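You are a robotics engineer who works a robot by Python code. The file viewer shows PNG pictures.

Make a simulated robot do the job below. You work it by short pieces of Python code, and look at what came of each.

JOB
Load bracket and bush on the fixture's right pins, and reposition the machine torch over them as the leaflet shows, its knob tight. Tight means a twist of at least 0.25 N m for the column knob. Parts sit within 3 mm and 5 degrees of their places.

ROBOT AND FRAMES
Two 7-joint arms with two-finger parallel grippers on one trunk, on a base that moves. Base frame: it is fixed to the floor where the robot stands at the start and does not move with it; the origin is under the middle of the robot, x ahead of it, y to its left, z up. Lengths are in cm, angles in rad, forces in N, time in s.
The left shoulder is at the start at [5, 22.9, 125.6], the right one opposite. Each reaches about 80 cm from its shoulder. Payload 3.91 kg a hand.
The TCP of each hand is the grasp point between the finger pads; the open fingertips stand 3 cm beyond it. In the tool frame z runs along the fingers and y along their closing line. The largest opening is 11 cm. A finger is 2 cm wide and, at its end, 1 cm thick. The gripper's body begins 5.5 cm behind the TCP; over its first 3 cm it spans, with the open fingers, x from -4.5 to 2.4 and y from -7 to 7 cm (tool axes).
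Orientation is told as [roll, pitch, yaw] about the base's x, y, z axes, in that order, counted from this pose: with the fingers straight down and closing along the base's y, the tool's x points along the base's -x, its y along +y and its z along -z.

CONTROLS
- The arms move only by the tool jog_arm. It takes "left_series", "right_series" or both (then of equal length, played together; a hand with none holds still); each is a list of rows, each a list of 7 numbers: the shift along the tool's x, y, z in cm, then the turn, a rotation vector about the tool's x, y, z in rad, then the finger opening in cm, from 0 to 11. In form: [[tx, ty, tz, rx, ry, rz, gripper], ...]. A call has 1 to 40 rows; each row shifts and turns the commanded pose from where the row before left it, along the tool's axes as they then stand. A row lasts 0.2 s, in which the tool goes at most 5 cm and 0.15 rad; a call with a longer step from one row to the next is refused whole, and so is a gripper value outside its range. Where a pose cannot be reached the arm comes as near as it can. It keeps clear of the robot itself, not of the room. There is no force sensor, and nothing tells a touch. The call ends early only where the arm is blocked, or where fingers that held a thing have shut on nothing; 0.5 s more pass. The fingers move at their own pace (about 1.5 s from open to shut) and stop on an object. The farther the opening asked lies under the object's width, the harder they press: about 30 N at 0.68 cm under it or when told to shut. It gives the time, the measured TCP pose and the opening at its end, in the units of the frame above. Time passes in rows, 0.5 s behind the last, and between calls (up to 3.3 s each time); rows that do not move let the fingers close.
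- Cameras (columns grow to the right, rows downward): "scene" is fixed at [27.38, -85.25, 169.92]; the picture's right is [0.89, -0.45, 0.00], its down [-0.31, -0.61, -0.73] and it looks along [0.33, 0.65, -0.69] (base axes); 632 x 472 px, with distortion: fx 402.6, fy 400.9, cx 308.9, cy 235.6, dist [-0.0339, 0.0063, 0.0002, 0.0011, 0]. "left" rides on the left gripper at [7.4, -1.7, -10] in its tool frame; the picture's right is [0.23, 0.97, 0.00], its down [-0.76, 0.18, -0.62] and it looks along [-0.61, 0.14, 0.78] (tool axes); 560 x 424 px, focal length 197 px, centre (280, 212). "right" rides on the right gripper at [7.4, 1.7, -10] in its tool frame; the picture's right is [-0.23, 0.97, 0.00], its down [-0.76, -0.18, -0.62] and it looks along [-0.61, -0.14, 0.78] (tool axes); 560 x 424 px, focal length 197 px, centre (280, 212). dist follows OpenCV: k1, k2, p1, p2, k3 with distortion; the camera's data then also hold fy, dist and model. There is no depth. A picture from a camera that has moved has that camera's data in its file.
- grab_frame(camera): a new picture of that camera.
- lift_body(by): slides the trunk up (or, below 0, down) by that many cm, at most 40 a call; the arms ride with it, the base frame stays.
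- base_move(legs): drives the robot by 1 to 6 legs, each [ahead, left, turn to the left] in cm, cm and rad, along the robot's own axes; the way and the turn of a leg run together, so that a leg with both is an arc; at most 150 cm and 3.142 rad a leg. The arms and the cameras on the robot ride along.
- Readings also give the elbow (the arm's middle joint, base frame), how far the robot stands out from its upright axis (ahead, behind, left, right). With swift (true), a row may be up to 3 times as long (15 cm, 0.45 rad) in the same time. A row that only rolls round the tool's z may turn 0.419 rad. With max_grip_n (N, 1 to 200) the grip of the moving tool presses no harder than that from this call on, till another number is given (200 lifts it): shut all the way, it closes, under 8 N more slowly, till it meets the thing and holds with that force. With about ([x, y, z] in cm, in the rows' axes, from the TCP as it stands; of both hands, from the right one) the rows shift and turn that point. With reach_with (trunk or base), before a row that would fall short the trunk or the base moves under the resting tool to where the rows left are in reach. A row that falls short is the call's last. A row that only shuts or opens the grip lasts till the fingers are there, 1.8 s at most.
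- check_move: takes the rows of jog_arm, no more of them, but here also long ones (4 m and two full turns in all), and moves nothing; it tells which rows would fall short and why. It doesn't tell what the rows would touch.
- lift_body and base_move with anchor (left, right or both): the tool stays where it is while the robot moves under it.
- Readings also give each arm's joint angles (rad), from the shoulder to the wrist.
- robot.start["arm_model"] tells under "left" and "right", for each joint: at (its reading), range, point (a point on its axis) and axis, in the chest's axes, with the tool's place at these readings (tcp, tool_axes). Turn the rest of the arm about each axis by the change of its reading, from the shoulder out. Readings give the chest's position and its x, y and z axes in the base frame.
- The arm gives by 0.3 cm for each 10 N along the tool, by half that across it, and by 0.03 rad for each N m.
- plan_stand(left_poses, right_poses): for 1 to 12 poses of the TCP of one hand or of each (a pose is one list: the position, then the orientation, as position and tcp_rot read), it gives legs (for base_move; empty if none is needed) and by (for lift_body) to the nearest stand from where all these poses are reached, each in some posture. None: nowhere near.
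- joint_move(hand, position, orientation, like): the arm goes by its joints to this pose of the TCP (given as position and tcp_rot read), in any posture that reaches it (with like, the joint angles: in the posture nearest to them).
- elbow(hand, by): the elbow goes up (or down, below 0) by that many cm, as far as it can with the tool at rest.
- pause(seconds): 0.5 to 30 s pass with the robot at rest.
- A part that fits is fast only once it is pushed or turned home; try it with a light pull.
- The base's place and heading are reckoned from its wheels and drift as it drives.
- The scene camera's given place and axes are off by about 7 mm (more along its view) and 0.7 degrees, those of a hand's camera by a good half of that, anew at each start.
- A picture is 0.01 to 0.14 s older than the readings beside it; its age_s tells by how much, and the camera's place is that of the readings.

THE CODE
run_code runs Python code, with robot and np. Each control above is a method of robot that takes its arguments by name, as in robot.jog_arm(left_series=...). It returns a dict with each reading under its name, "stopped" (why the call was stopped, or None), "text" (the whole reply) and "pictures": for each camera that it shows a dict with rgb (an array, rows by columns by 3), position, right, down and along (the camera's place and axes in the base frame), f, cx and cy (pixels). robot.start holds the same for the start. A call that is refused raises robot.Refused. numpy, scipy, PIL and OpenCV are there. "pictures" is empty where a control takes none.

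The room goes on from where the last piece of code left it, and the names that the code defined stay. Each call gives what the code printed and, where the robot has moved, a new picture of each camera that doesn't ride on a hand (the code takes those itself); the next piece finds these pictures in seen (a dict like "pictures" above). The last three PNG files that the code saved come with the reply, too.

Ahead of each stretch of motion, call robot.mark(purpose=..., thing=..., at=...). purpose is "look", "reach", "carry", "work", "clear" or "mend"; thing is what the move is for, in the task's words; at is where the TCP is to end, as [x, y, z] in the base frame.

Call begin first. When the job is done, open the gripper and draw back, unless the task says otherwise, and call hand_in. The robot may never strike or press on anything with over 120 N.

Request:
begin()

```text
The code runs in /workdir/runs/start0.
time: 0.0
left_position: [33.0, 12.52, 118.27]
left_tcp_rot: [-0.001, -0.001, 0.0]
left_grip_width: 11.0
left_joint angles: [1.688, 0.693, -1.269, 2.168, 1.866, -1.826, 1.529]
left_elbow: [29.84, 41.31, 128.88]
right_position: [38.28, -16.4, 128.49]
right_tcp_rot: [0.002, 0.0, -0.002]
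right_grip_width: 11.01
right_joint angles: [1.894, 0.7, -1.241, 1.829, 1.983, -2.005, 1.264]
right_elbow: [28.38, -41.47, 134.13]
trunk travel left (down, up): [-47.6, 2.7]
robot x, y, heading: [-0.05, -0.12, 0.003]
stands out: [42.8, 29.5, 47.8, 48.2]
chest position: [0.01, -0.11, 125.62]
chest axes: [[1.0, 0.0, 0.0], [0.0, 1.0, 0.0], [0.0, 0.0, 1.0]]
at 0 s; pictures: scene
```

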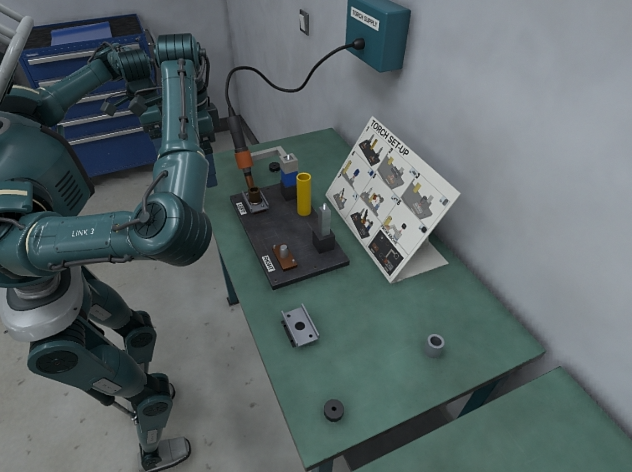

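```python
from PIL import Image
import cv2, json
print(robot.start.keys())
print(robot.start['arm_model'])
P={}
for c in ['scene','left','right']:
    r=robot.grab_frame(camera=c)
    P[c]=r['pictures'][c]
    print(c,{k:v for k,v in P[c].items() if k!='rgb'})
def save(p,name,box=None,s=2):
    im=Image.fromarray(p['rgb'] if isinstance(p,dict) else p)
    if box: im=im.crop(box)
    im=im.resize((int(im.width*s),int(im.height*s)),Image.BICUBIC)
    im.save(name)
save(P['scene'],'a.png',(210,100,480,300),5)
save(P['left'],'b.png');save(P['right'],'c.png')
```

```text
dict_keys(['stopped', 'text', 'time', 'left_position', 'left_tcp_rot', 'left_grip_width', 'left_joint angles', 'left_elbow', 'right_position', 'right_tcp_rot', 'right_grip_width', 'right_joint angles', 'right_elbow', 'trunk travel left (down, up)', 'robot x, y, heading', 'stands out', 'chest position', 'chest axes', 'pictures', 'arm_model'])
{'left': {'at': [1.68861, 0.6929, -1.26885, 2.1684, 1.86628, -1.82561, 1.52856], 'range': [[-1.15192, 2.96706], [-0.40143, 2.56563], [-2.56563, 2.56563], [0.03491, 2.51327], [-2.86234, 2.86234], [-2.00713, 2.00713], [-3.00197, 3.00197]], 'point': [[5.0, 16.46, 0.0], [5.0, 22.9, 0.0], [12.11, 28.84, 0.84], [29.83, 41.23, 3.54], [32.13, 32.18, 6.52], [32.99, 12.46, 11.67], [32.98, 12.46, 6.17]], 'axis': [[0.0, -1.0, 0.0], [-0.1175, 0.0, 0.9931], [-0.7641, -0.6388, -0.0904], [0.3008, -0.2288, -0.9258], [-0.0418, 0.9667, -0.2525], [-0.9991, -0.0431, 0.0006], [0.0006, 0.0004, 1.0]], 'slides': [False, False, False, False, False, False, False], 'tcp': [32.98, 12.45, -7.33], 'tool_axes': [[-1.0, -0.0008, 0.0006], [-0.0008, 1.0, -0.0004], [-0.0006, -0.0004, -1.0]]}, 'right': {'at': [1.89368, 0.70005, -1.24128, 1.82858, 1.98234, -2.00538, 1.26432], 'range': [[-1.15192, 2.96706], [-0.40143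, 2.56563], [-2.56563, 2.56563], [0.03491, 2.51327], [-2.86234, 2.86234], [-2.00713, 2.00713], [-3.00197, 3.00197]], 'point': [[5.0, -16.46, 0.0], [5.0, -22.9, 0.0], [11.74, -28.89, 2.26], [28.43, -41.43, 8.52], [32.72, -34.01, 13.3], [38.32, -16.38, 21.91], [38.32, -16.38, 16.41]], 'axis': [[0.0, -1.0, 0.0], [0.3174, 0.0, -0.9483], [0.7252, -0.6443, 0.2427], [-0.498, -0.2475, 0.8311], [0.2748, 0.864, 0.4219], [0.953, -0.3029, -0.0005], [-0.0001, 0.0011, -1.0]], 'slides': [False, False, False, False, False, False, False], 'tcp': [38.32, -16.36, 2.91], 'tool_axes': [[-1.0, 0.0012, 0.0001], [0.0012, 1.0, 0.0011], [-0.0001, 0.0011, -1.0]]}}
scene {'position': array([ 27.38, -85.25, 169.92]), 'right': array([ 0.8924, -0.4513,  0.    ]), 'down': array([-0.3093, -0.6116, -0.7282]), 'along': array([ 0.3286,  0.6498, -0.6854]), 'f': 402.6, 'cx': 308.9, 'cy': 235.6, 'fy': 400.9, 'dist': array([-0.0339,  0.0063,  0.0002,  0.0011,  0.    ]), 'model': 'radial', 'age_s': 0.084}
left {'position': array([ 25.62,  10.93, 128.25]), 'right': array([-2.280e-01,  9.737e-01,  7.000e-04]), 'down': array([0.761 , 0.1777, 0.6239]), 'along': array([ 0.6074,  0.1428, -0.7815]), 'f': 196.9, 'cx': 280.0, 'cy': 212.0, 'age_s': 0.023}
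right {'position': array([ 30.83, -14.67, 138.53]), 'right': array([0.227 , 0.9739, 0.0014]), 'down': array([ 0.762 , -0.1785,  0.6225]), 'along': array([ 0.6065, -0.1403, -0.7826]), 'f': 196.9, 'cx': 280.0, 'cy': 212.0, 'age_s': 0.044}
at 0 s; pictures: a.png, b.png, c.png
```

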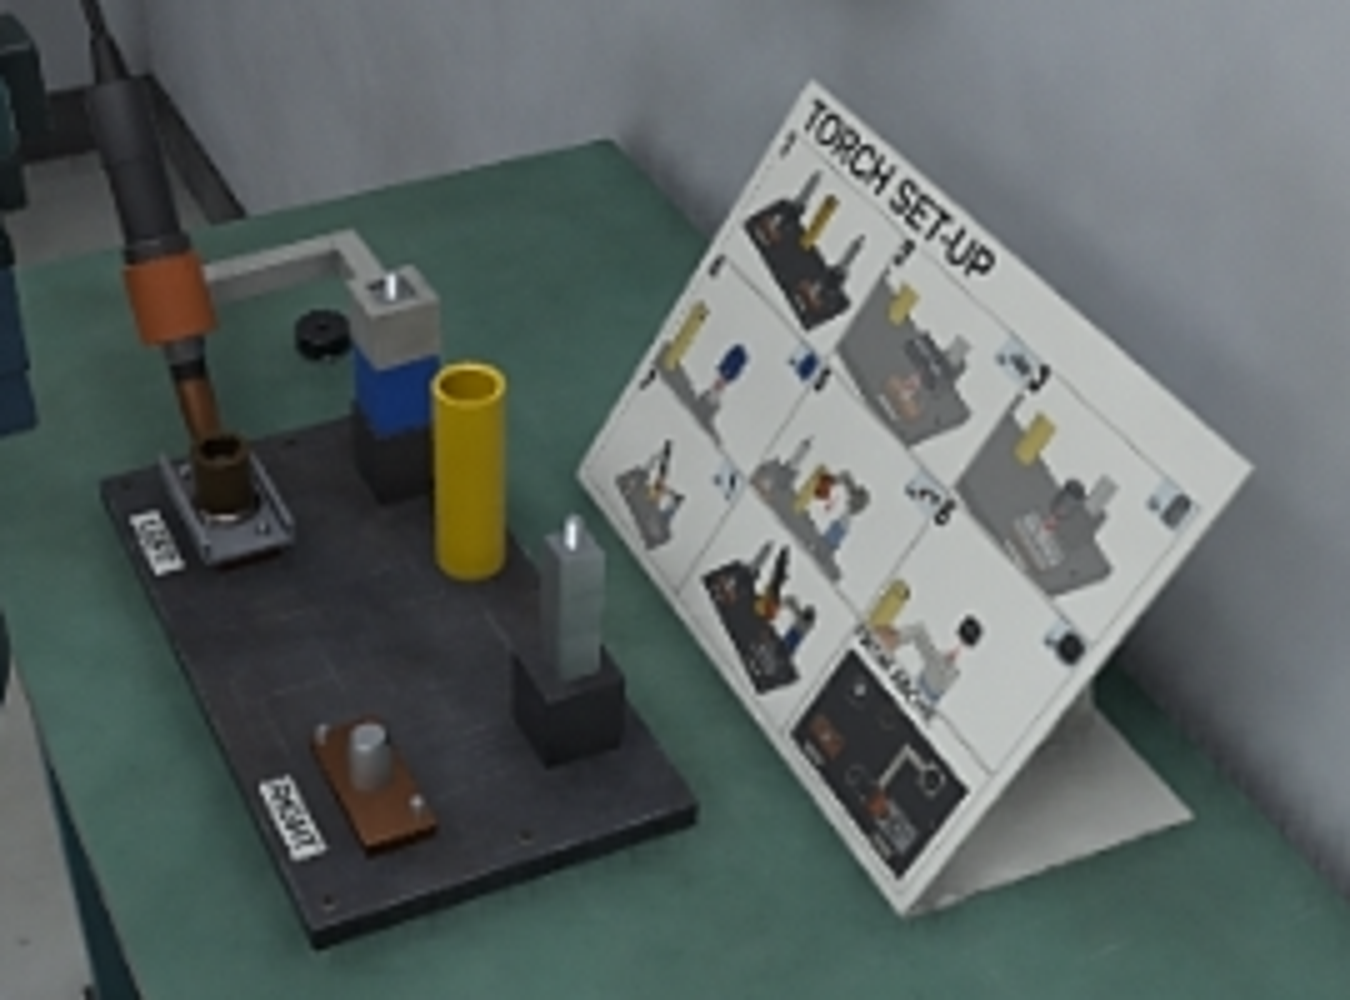

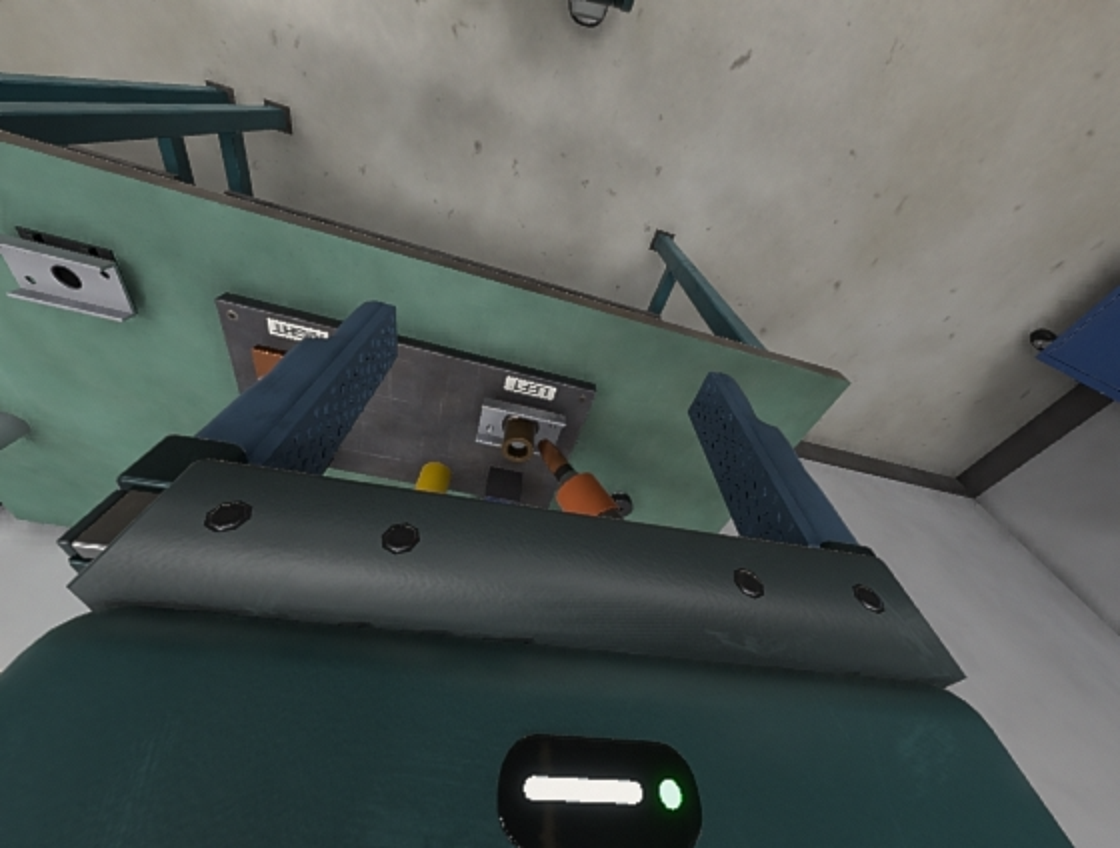

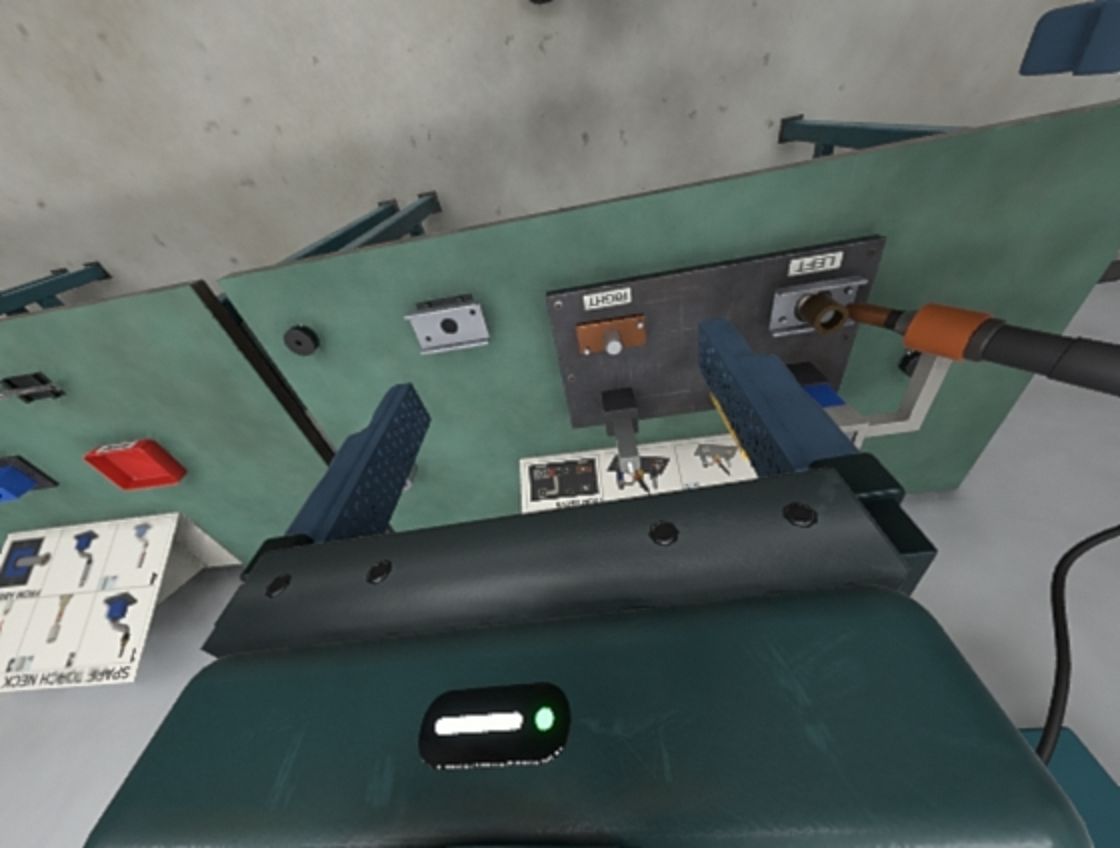

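```python
def avg(c,n=8):
    ps=[robot.grab_frame(camera=c)['pictures'][c] for i in range(n)]
    p=dict(ps[-1]); p['rgb']=np.clip(np.mean([q['rgb'].astype(float) for q in ps],0),0,255).round().astype(np.uint8)
    return p
S0=avg('scene',10)
src=np.float32([[812,80],[1253,465],[903,915],[578,470]])/5+np.float32([210,100])-0.4
W,H=1400,1200
M=cv2.getPerspectiveTransform(src,np.float32([[0,0],[W,0],[W,H],[0,H]]))
Image.fromarray(cv2.warpPerspective(S0['rgb'],M,(W,H),flags=cv2.INTER_LANCZOS4)).save('a.png')
save(S0,'b.png',None,2.5)
print(robot.grab_frame(camera='scene')['text'])
```

```text
taken
at 0 s; pictures: a.png, b.png
```

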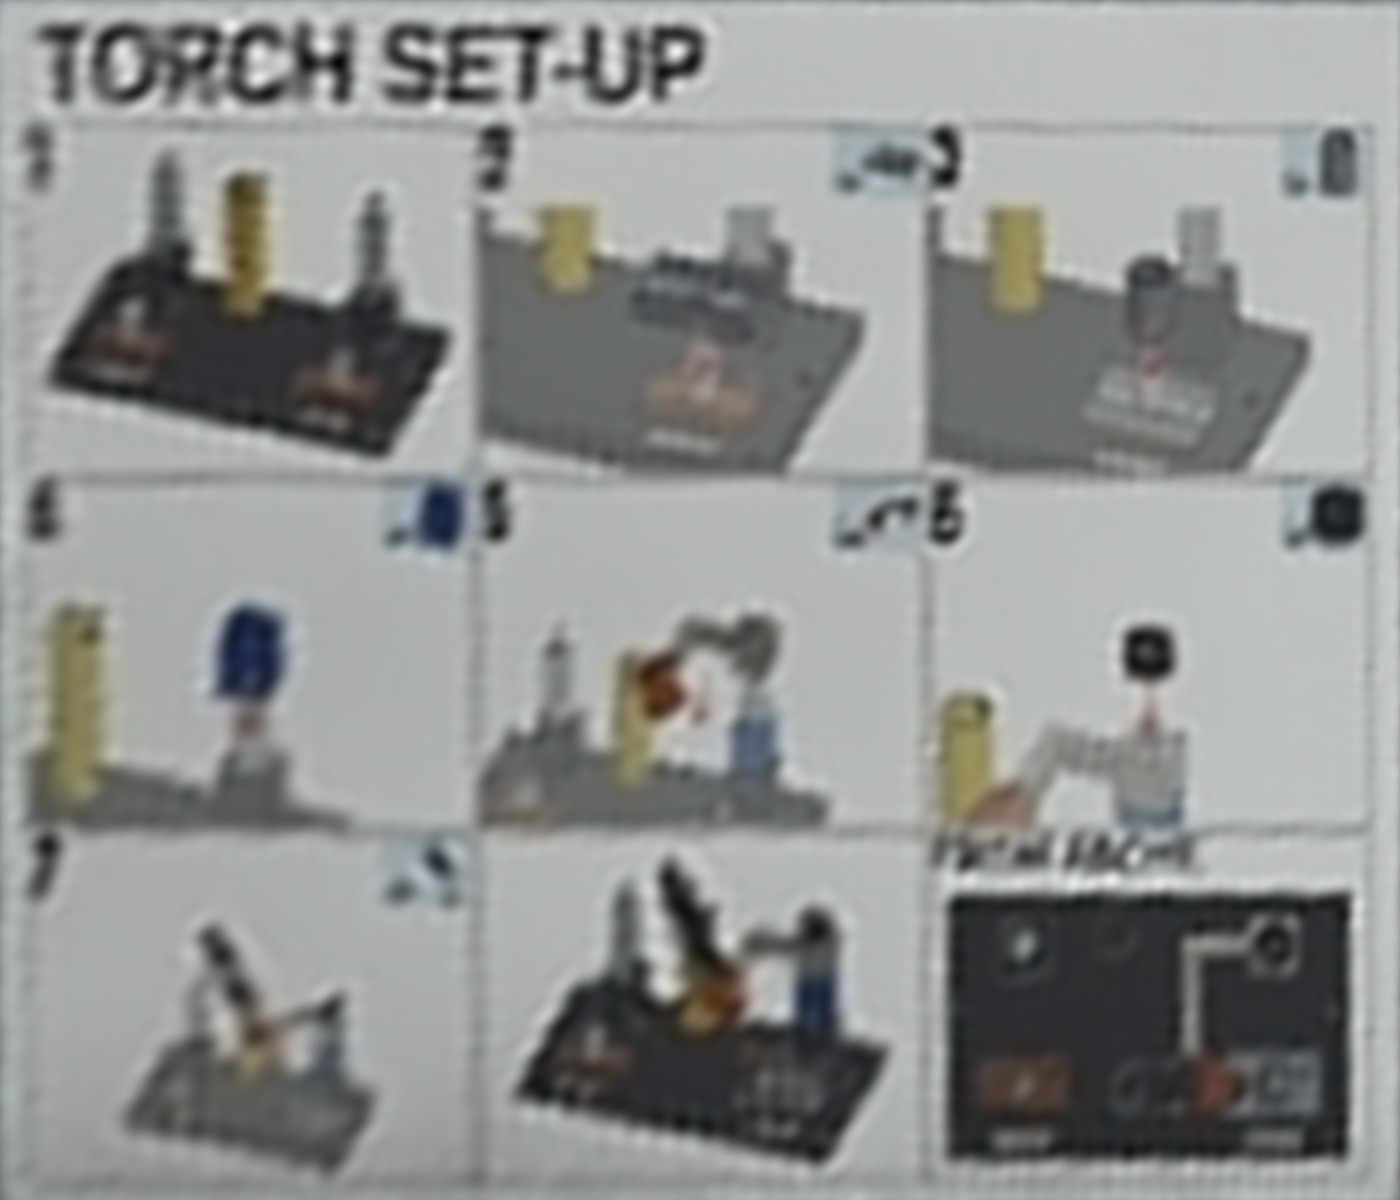

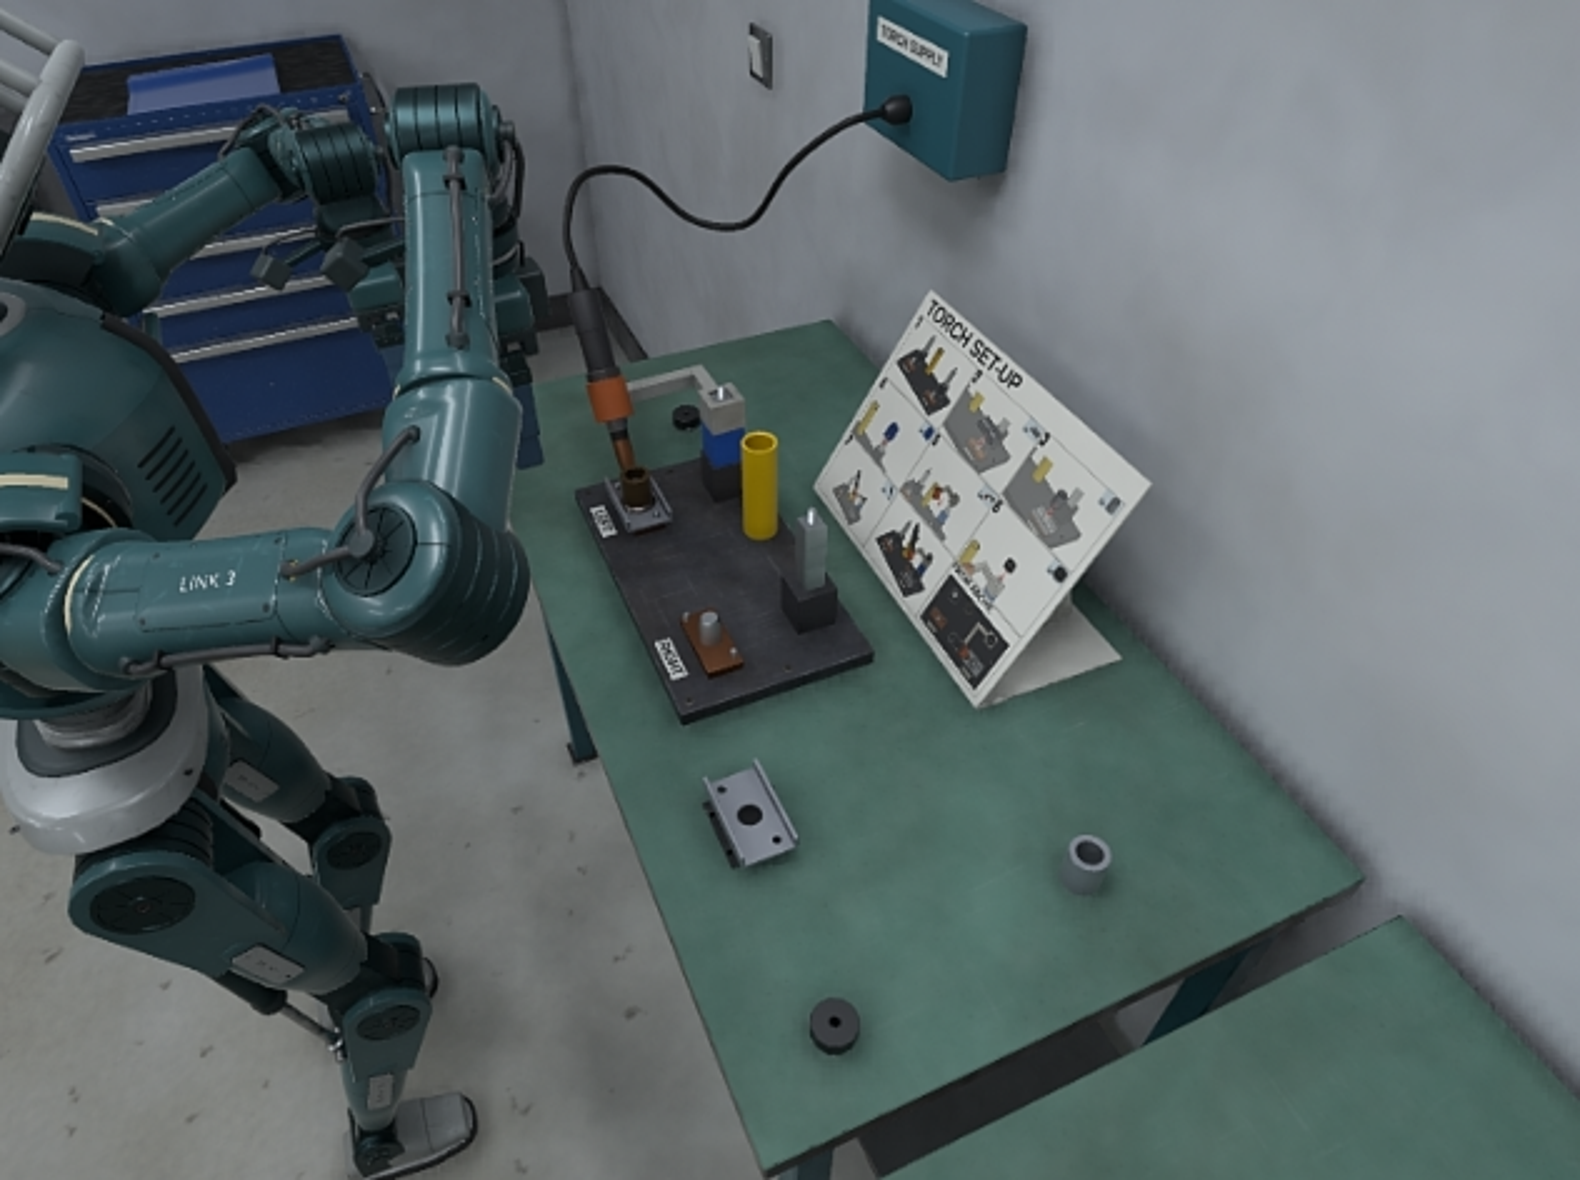

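```python
L0=avg('left',6);R0=avg('right',6)
def crop(p,name,box,s,grid=10):
    from PIL import ImageDraw
    im=Image.fromarray(p['rgb'] if isinstance(p,dict) else p).crop(box)
    im=im.resize((int(im.width*s),int(im.height*s)),Image.BICUBIC)
    d=ImageDraw.Draw(im)
    if grid:
        for x in range((box[0]//grid+1)*grid,box[2],grid):
            X=(x+0.5-box[0])*s; d.line([(X,0),(X,8)],fill=(255,255,0)); d.text((X+2,8),str(x),fill=(255,255,0))
        for y in range((box[1]//grid+1)*grid,box[3],grid):
            Y=(y+0.5-box[1])*s; d.line([(0,Y),(8,Y)],fill=(255,255,0)); d.text((10,Y-5),str(y),fill=(255,255,0))
    im.save(name)
crop(R0,'a.png',(260,100,500,260),6)
crop(L0,'b.png',(90,130,330,270),6)
crop(S0,'c.png',(215,105,355,295),7)
```

```text
at 0 s; pictures: a.png, b.png, c.png
```

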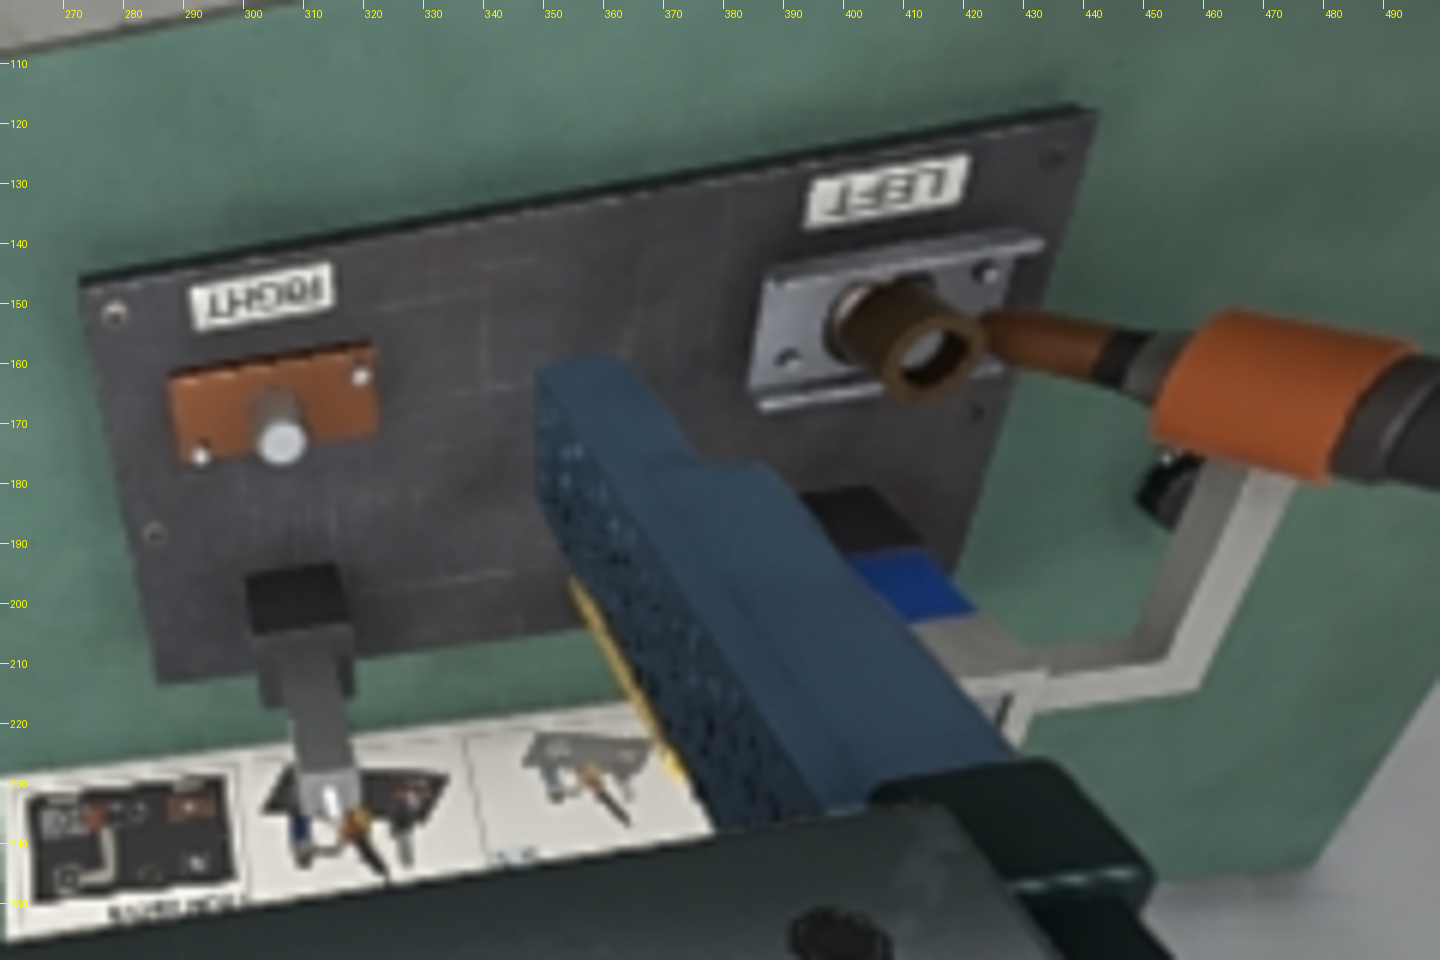

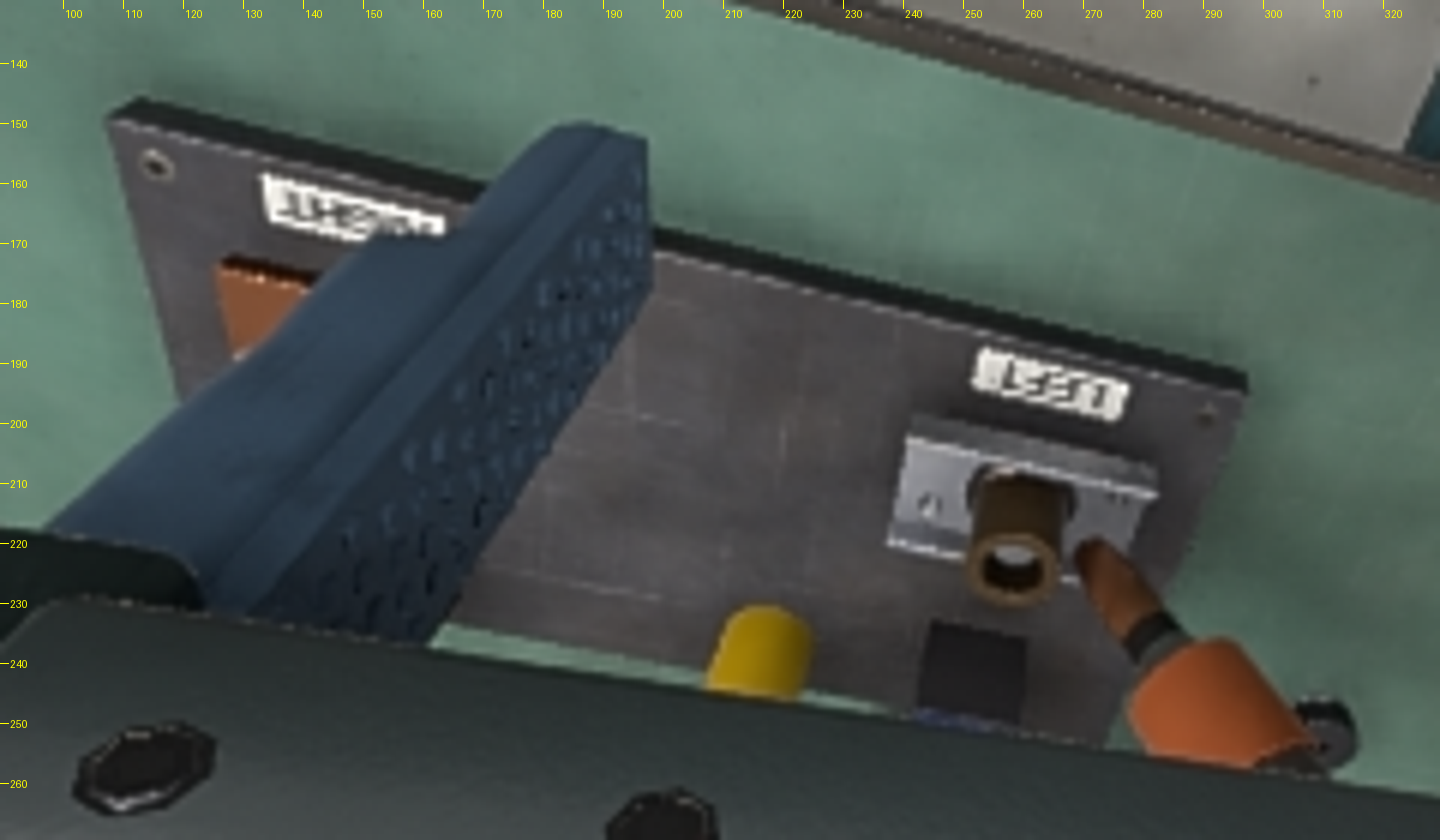

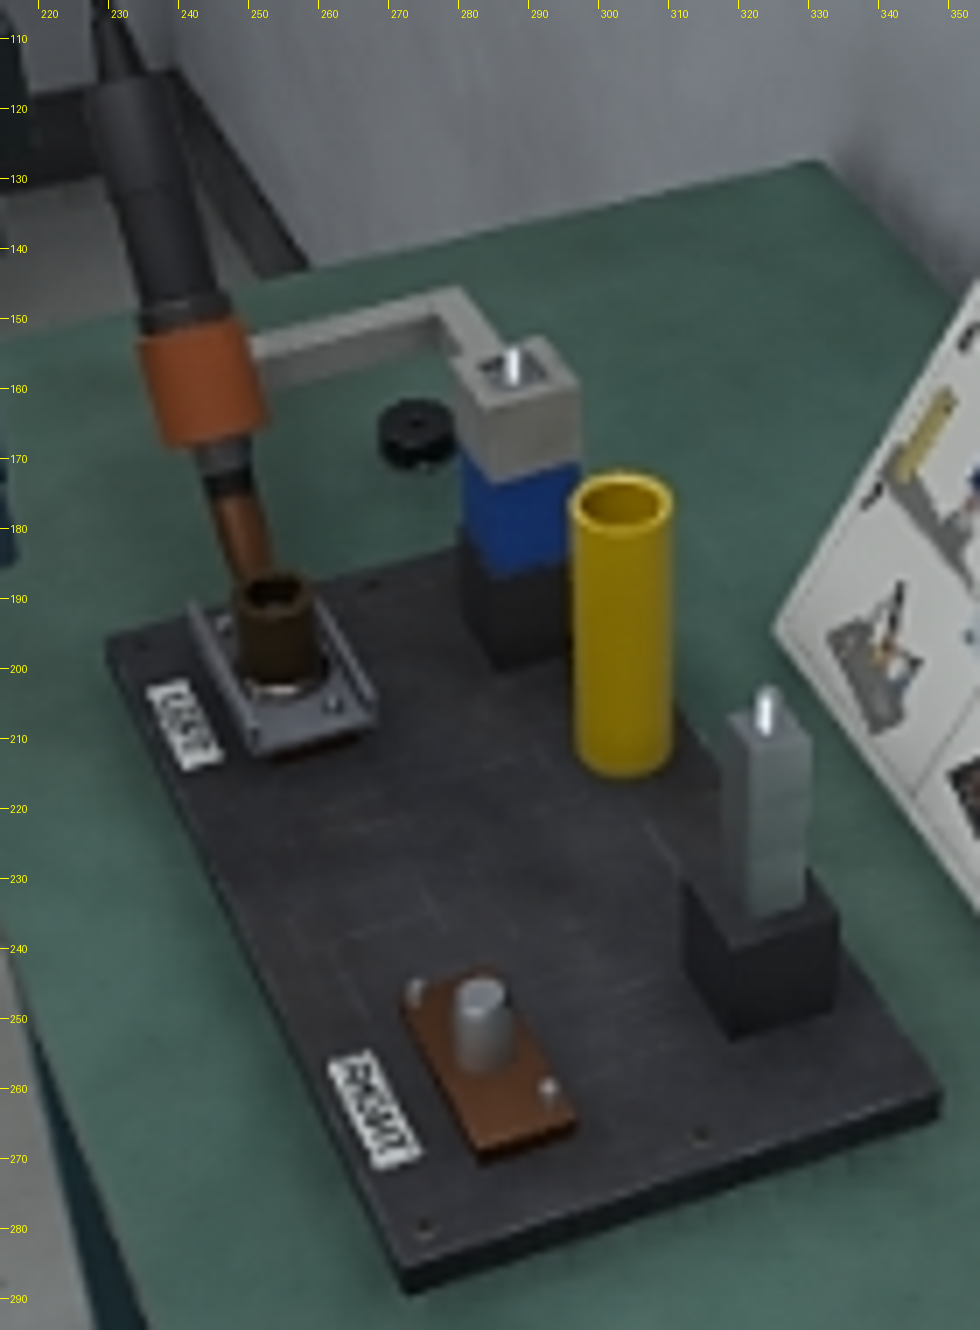

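```python
from scipy.spatial.transform import Rotation as Rot
from scipy.optimize import least_squares
np.set_printoptions(precision=2,suppress=True,linewidth=150)
def camR(p):
    A=np.array([p['right'],p['down'],p['along']]).T
    u,_,vt=np.linalg.svd(A);return u@vt
def ray(p,uv):
    x=(uv[0]-p['cx'])/p['f']; y=(uv[1]-p['cy'])/p.get('fy',p['f'])
    if 'dist' in p:
        x,y=cv2.undistortPoints(np.array([[[x,y]]],float),np.eye(3),np.array(p['dist']))[0,0]
    d=camR(p)@np.array([x,y,1.]);return np.array(p['position'],float),d/np.linalg.norm(d)
def proj(p,X):
    X=np.atleast_2d(np.array(X,float)); c=(X-p['position'])@camR(p)
    x=c[:,0]/c[:,2];y=c[:,1]/c[:,2]
    if 'dist' in p:
        k1,k2,p1,p2,k3=p['dist'];r2=x*x+y*y;k=1+k1*r2+k2*r2*r2
        x,y=x*k+2*p1*x*y+p2*(r2+2*x*x),y*k+p1*(r2+2*y*y)+2*p2*x*y
    return np.c_[x*p['f']+p['cx'],y*p.get('fy',p['f'])+p['cy']]
def onz(p,uv,z):
    o,d=ray(p,uv);return o+d*(z-o[2])/d[2]
def tri(*obs):
    A=np.zeros((3,3));b=np.zeros(3)
    for p,uv in obs:
        o,d=ray(p,uv);M=np.eye(3)-np.outer(d,d);A+=M;b+=M@o
    X=np.linalg.solve(A,b)
    return X,np.array([proj(p,X)[0]-uv for p,uv in obs]).ravel()
cv=lambda box,s:(lambda X,Y:np.array([box[0]+X/s,box[1]+Y/s]))
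r_=cv((260,100),6);l_=cv((90,130),6);s_=cv((215,105),7)
OB={
'cNR':[(R0,r_(78,287)),(L0,l_(106,118)),(S0,s_(407,1270))],
'cNL':[(R0,r_(1099,111)),(L0,l_(1249,394)),(S0,s_(104,640))],
'cFR':[(R0,r_(159,686)),(S0,s_(942,1090))],
'scrNR':[(R0,r_(114,314)),(L0,l_(155,165)),(S0,s_(424,1226))],
'scrNL':[(R0,r_(1056,155)),(L0,l_(1206,416)),(S0,s_(141,646))],
'scrR':[(R0,r_(153,533)),(S0,s_(701,1134))],
'scrL':[(R0,r_(977,411)),(S0,s_(372,584))],
'pinC':[(R0,r_(282,442)),(S0,s_(481,995))],
'pinA':[(R0,r_(361,376)),(S0,s_(417,985))],
'pinB':[(R0,r_(201,456)),(S0,s_(549,1086))],
'studR':[(R0,r_(333,815)),(S0,s_(768,690))],
'bushL':[(R0,r_(933,358)),(L0,l_(1013,569)),(S0,s_(273,591))],
}
for k,v in OB.items(): print(k,*tri(*v))
crop(S0,'a.png',(260,290,460,440),7)
crop(R0,'b.png',(120,120,280,260),7)
crop(L0,'c.png',(0,90,100,240),7)
```

```text
cNR [ 49.15 -20.7   87.76] [ 0.2   1.07  0.28  0.65 -1.24  0.9 ]
cNL [51.64 21.58 87.26] [ 1.9   0.4  -0.58  0.83 -0.55  1.43]
cFR [ 71.96 -21.85  87.78] [ 0.32  0.75 -0.58  0.78]
scrNR [ 50.5  -19.34  88.1 ] [ 0.43  0.77 -0.06  0.82 -1.07  1.03]
scrNL [52.99 20.11 87.46] [ 1.55  0.5  -0.44  0.85 -0.6   1.38]
scrR [ 61.98 -20.03  88.27] [ 0.44  1.16 -0.92  0.99]
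scrL [64.26 18.69 88.36] [ 0.75  1.47 -0.74  1.13]
pinC [ 55.95 -13.2   92.69] [ 0.35  0.98 -0.69  0.7 ]
pinA [54.79 -9.33 90.37] [ 0.28  0.86 -0.6   0.58]
pinB [ 57.07 -16.82  90.41] [ 0.36  1.01 -0.76  0.75]
studR [ 67.86 -13.87 103.74] [ 0.8   1.66 -0.83  1.54]
bushL [57.67 13.16 93.67] [ 1.91  0.75 -0.54  0.69 -0.47  1.63]
at 0 s; pictures: a.png, b.png, c.png
```

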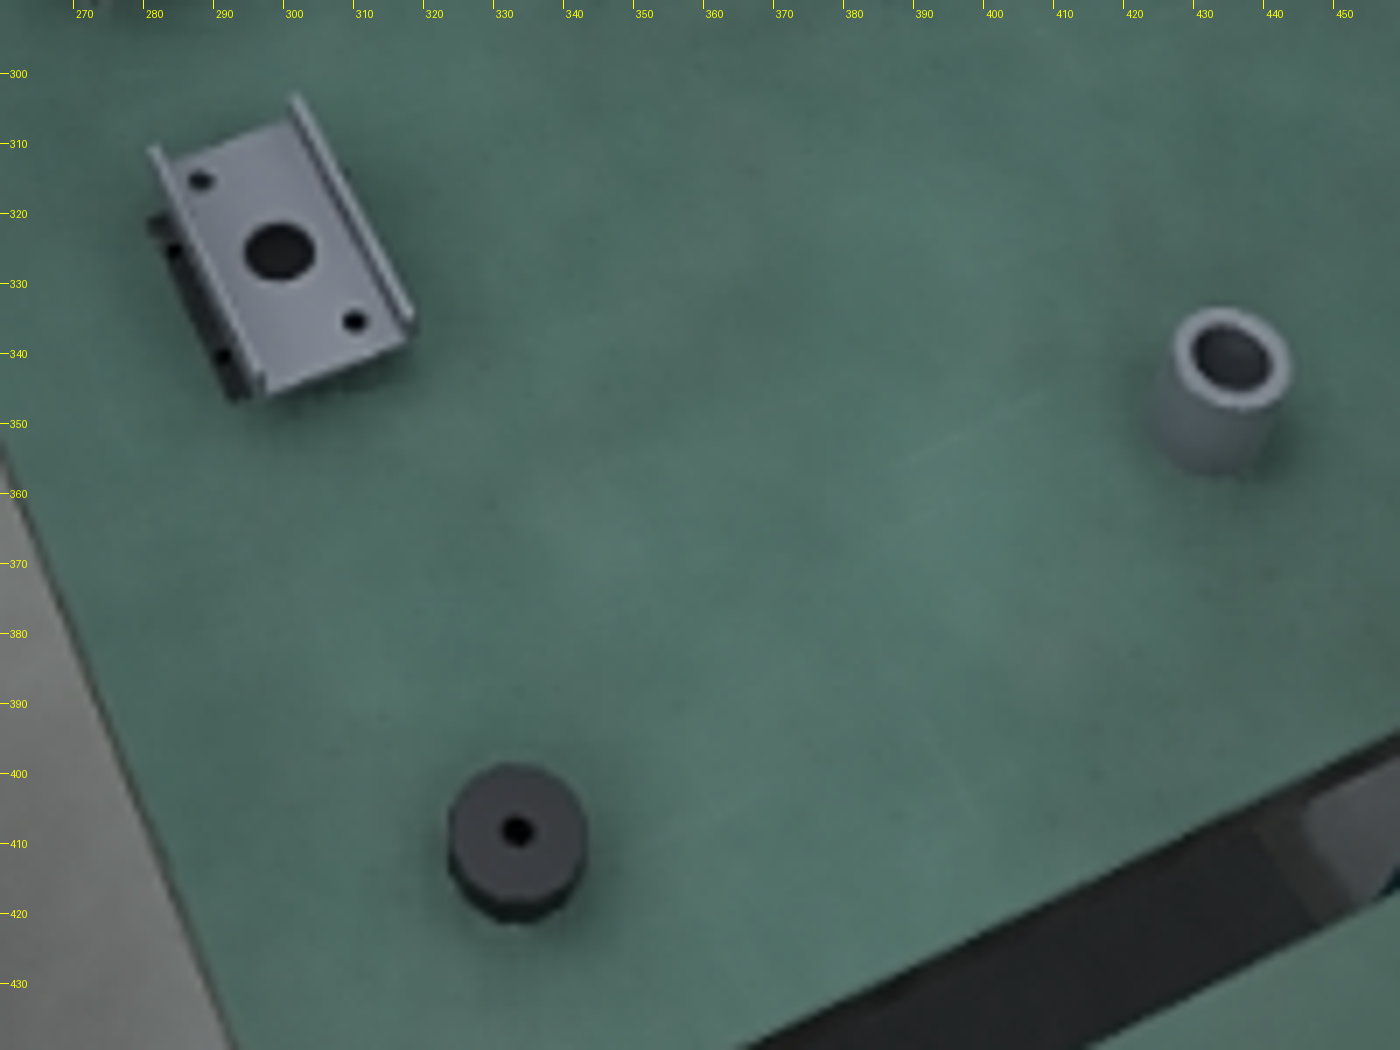

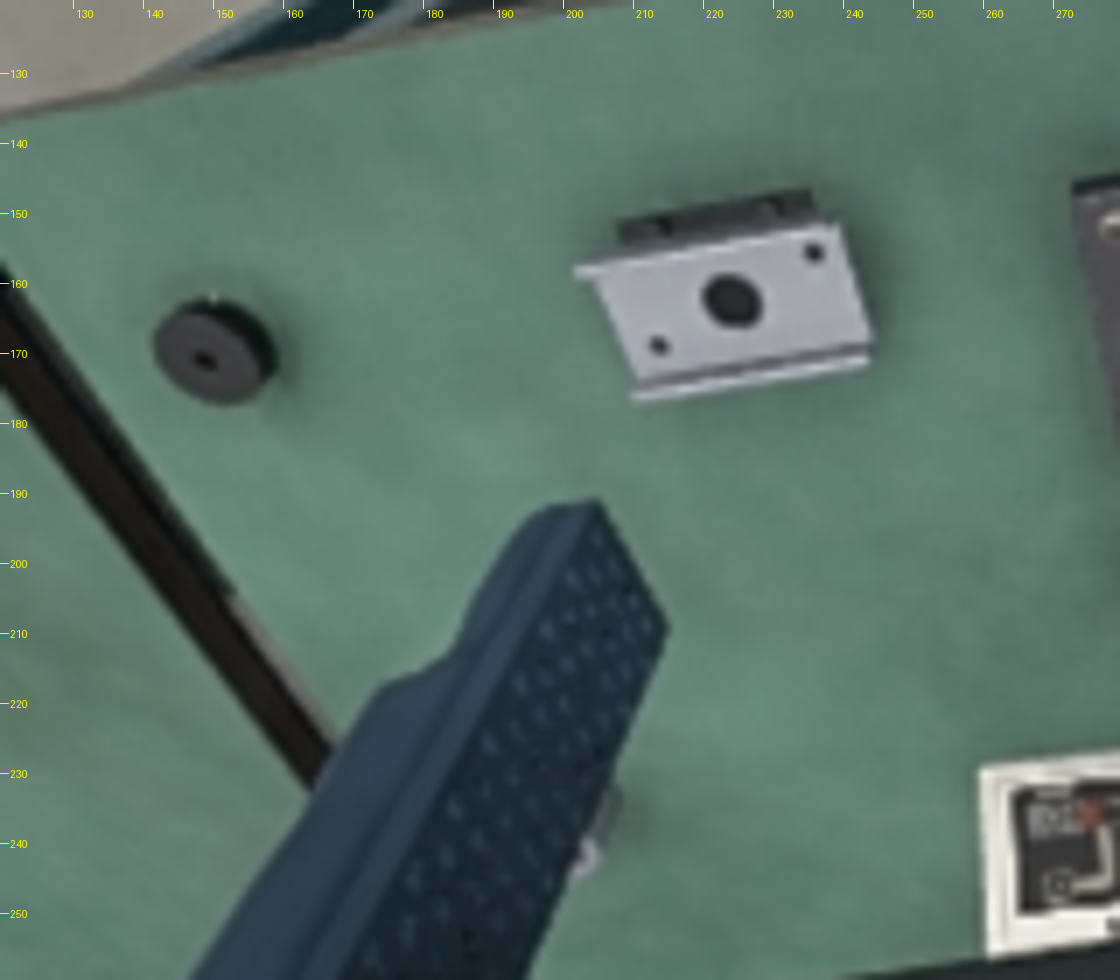

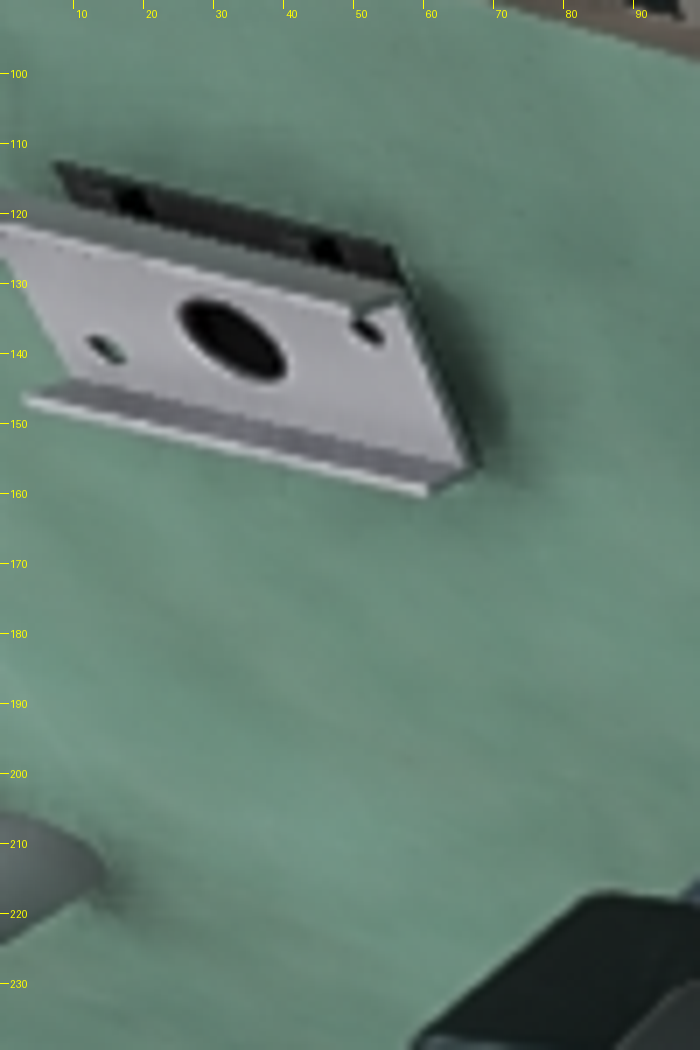

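```python
s2=cv((260,290),7);r2=cv((120,120),7);l2=cv((0,90),7)
OB.update({
'brC':[(S0,s2(279,251)),(R0,r2(732,301)),(L0,l2(232,340))],
'brA':[(S0,s2(201,181)),(R0,r2(814,252)),(L0,l2(367,330))],
'brB':[(S0,s2(355,321)),(R0,r2(659,346)),(L0,l2(106,350))],
'knobR':[(S0,s2(517,831)),(R0,r2(205,360))],
'knobL':[(S0,s_(417,424)),(L0,l_(1321,745))],
'brFL':[(S0,s2(296,95)),(R0,r2(868,362)),(L0,l2(427,493))],
'brFR':[(S0,s2(411,316)),(R0,r2(632,398)),(L0,l2(23,399))],
'armElbowOut':[(S0,s_(459,287)),(R0,r_(1198,688))],
'sleeveNL':[(S0,s_(453,360)),(R0,r_(1048,668))],
})
for k,v in OB.items(): print(k,*tri(*v))
print('bush',onz(S0,s2(1232,358),90.5),onz(S0,s2(1213,425),86))
print('yellow base',onz(S0,s_(623,745),88))
for z in [100,101,102,103]:print('yellow top',onz(S0,s_(622,502),z))
for z in [103.7]:print('studL',onz(S0,s_(514,352),z))
print('table corners',[onz(S0,np.array(u)/2.5,86) for u in [(831,320),(1363,878),(766,1170)]])
print('leaflet',[onz(S0,np.array(u)/2.5,86) for u in [(813,485),(977,707),(1122,658)]])
for z in [105,110,115]:print('leaflet top',[onz(S0,np.array(u)/2.5,z) for u in [(931,290),(1152,482)]])
```

```text
cNR [ 49.15 -20.7   87.76] [ 0.2   1.07  0.28  0.65 -1.24  0.9 ]
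cNL [51.64 21.58 87.26] [ 1.9   0.4  -0.58  0.83 -0.55  1.43]
cFR [ 71.96 -21.85  87.78] [ 0.32  0.75 -0.58  0.78]
scrNR [ 50.5  -19.34  88.1 ] [ 0.43  0.77 -0.06  0.82 -1.07  1.03]
scrNL [52.99 20.11 87.46] [ 1.55  0.5  -0.44  0.85 -0.6   1.38]
scrR [ 61.98 -20.03  88.27] [ 0.44  1.16 -0.92  0.99]
scrL [64.26 18.69 88.36] [ 0.75  1.47 -0.74  1.13]
pinC [ 55.95 -13.2   92.69] [ 0.35  0.98 -0.69  0.7 ]
pinA [54.79 -9.33 90.37] [ 0.28  0.86 -0.6   0.58]
pinB [ 57.07 -16.82  90.41] [ 0.36  1.01 -0.76  0.75]
studR [ 67.86 -13.87 103.74] [ 0.8   1.66 -0.83  1.54]
bushL [57.67 13.16 93.67] [ 1.91  0.75 -0.54  0.69 -0.47  1.63]
brC [ 50.15 -34.79  87.67] [-1.11  0.8   0.07  0.65  0.56  0.85]
brA [ 48.99 -30.92  87.62] [-1.09  0.81  0.1   0.59  0.45  0.96]
brB [ 51.26 -38.44  87.69] [-0.98  0.65 -0.06  0.6   0.74  0.69]
knobR [ 47.57 -56.19  88.09] [-0.82  0.59  0.38  0.69]
knobL [72.43 31.97 87.39] [-0.25  0.77  0.23  0.92]
brFL [ 53.23 -30.02  89.02] [-0.86  0.75  0.12  0.5   0.27  0.71]
brFR [ 52.59 -39.88  89.06] [-1.07  0.68 -0.19  0.63  1.05  0.79]
armElbowOut [ 70.99  21.65 101.33] [-0.3   1.13  1.22  1.24]
sleeveNL [ 67.63  14.7  102.19] [-0.42  1.23  1.16  1.42]
bush [ 75.3  -54.04  90.5 ] [ 75.76 -54.02  86.  ]
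yellow base [70.34  3.15 88.  ]
yellow top [ 71.25   4.87 100.  ]
yellow top [ 70.62   3.58 101.  ]
yellow top [ 70.     2.29 102.  ]
yellow top [ 69.37   1.   103.  ]
studL [ 69.77  12.44 103.7 ]
table corners [array([106.94,  49.87,  86.  ]), array([ 99.17, -66.24,  86.  ]), array([ 38.06, -63.03,  86.  ])]
leaflet [array([82. , 10.4, 86. ]), array([ 78.94, -32.39,  86.  ]), array([ 97.91, -33.88,  86.  ])]
leaflet top [array([105.5 ,  20.54, 105.  ]), array([102.19, -27.04, 105.  ])]
leaflet top [array([ 99.48,  12.39, 110.  ]), array([ 96.43, -31.53, 110.  ])]
leaflet top [array([ 93.47,   4.25, 115.  ]), array([ 90.67, -36.01, 115.  ])]
at 0 s; pictures: none, as the robot has not moved
```

```python
ring,e=tri((S0,s_(228,478)),(R0,r_(1122,357)),(L0,l_(1151,640)));print('ring',ring,e)
top,e=tri((S0,s_(186,312)),(R0,r_(1385,415)));print('collar',top,e)
def plane(p,a,b):
    o,d1=ray(p,a);_,d2=ray(p,b);n=np.cross(d1,d2);return o,n/np.linalg.norm(n)
pl=[plane(S0,s_(127,88),s_(228,478)),plane(R0,r_(1122,357),np.array([1115,366])/2),plane(L0,l_(1088,548),l_(1230,748))]
N=np.array([n for o,n in pl]);ax=np.linalg.svd(N)[2][-1];ax*=np.sign(ax[2]);print(ax,np.degrees(np.arccos(ax[2])))
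def online(p,uv,P0,a):
    o,d=ray(p,uv);t=np.linalg.lstsq(np.c_[a,-d],o-P0,rcond=None)[0];return t[0]
for n,p,uv in [('tip',L0,l_(1088,548)),('clampbot',S0,s_(216,430)),('clamptop',S0,s_(191,333)),('htop',S0,s_(127,84)),('boot top',S0,np.array([574,262])/2.5)]:
    t=online(p,uv,ring,ax);print(n,t,ring+t*ax)
AM=robot.start['arm_model']
def fk(h,q,allp=False):
    m=AM[h];R=np.eye(3);t=np.zeros(3);pts=[]
    for i in range(7):
        p=np.array(m['point'][i]);a=np.array(m['axis'][i]);a=a/np.linalg.norm(a)
        pts.append(R@p+t)
        Ri=Rot.from_rotvec(a*(q[i]-m['at'][i])).as_matrix()
        t=R@(p-Ri@p)+t;R=R@Ri
    T=R@np.array(m['tcp'])+t; A=R@np.array(m['tool_axes']).T
    return (T,A,np.array(pts)) if allp else (T,A)
RD=np.diag([-1.,1,-1])
def rpy2R(r):return Rot.from_euler('xyz',r).as_matrix()@RD
def R2rpy(R):return Rot.from_matrix(R@RD).as_euler('xyz')
for h in ['left','right']:
    T,A,p=fk(h,AM[h]['at'],True);print(np.linalg.norm(p[3]-p[1]),np.linalg.norm(p[5]-p[3]),np.linalg.norm(T-p[5]))
print('toe',onz(S0,np.array([478,1115])/2.5,3),'knee',[onz(S0,np.array([360,965])/2.5,z) for z in (40,50)],'pelvis',[onz(S0,np.array([212,770])/2.5,z) for z in (80,90)],'chest',[onz(S0,np.array([236,470])/2.5,z) for z in (110,115)])
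```

```text
ring [57.9  18.82 96.11] [-0.45  1.96  2.63  0.98 -0.56  0.75]
collar [ 57.89  22.28 103.1 ] [-0.67  1.6   1.89  2.23]
[0.01 0.52 0.86] 31.008675146984114
tip -5.398459312027485 [57.86 16.04 91.48]
clampbot 2.795914368126637 [57.93 20.26 98.51]
clamptop 7.250171708545225 [ 57.97  22.55 102.32]
htop 18.37329631462422 [ 58.07  28.28 111.86]
boot top 22.118070215940747 [ 58.1   30.21 115.07]
31.065244244975766 30.063190116818937 19.000005263157167
31.06310029601038 30.07668033543596 19.000010526312874
toe [ 11.79 -13.84   3.  ] knee [array([ 5.96, -3.51, 40.  ]), array([ 7.61, -9.8 , 50.  ])] pelvis [array([ 1.98,  1.82, 80.  ]), array([ 4.81, -7.86, 90.  ])] chest [array([ 15.83,  11.61, 110.  ]), array([ 16.79,   3.53, 115.  ])]
at 0 s; pictures: none, as the robot has not moved
```

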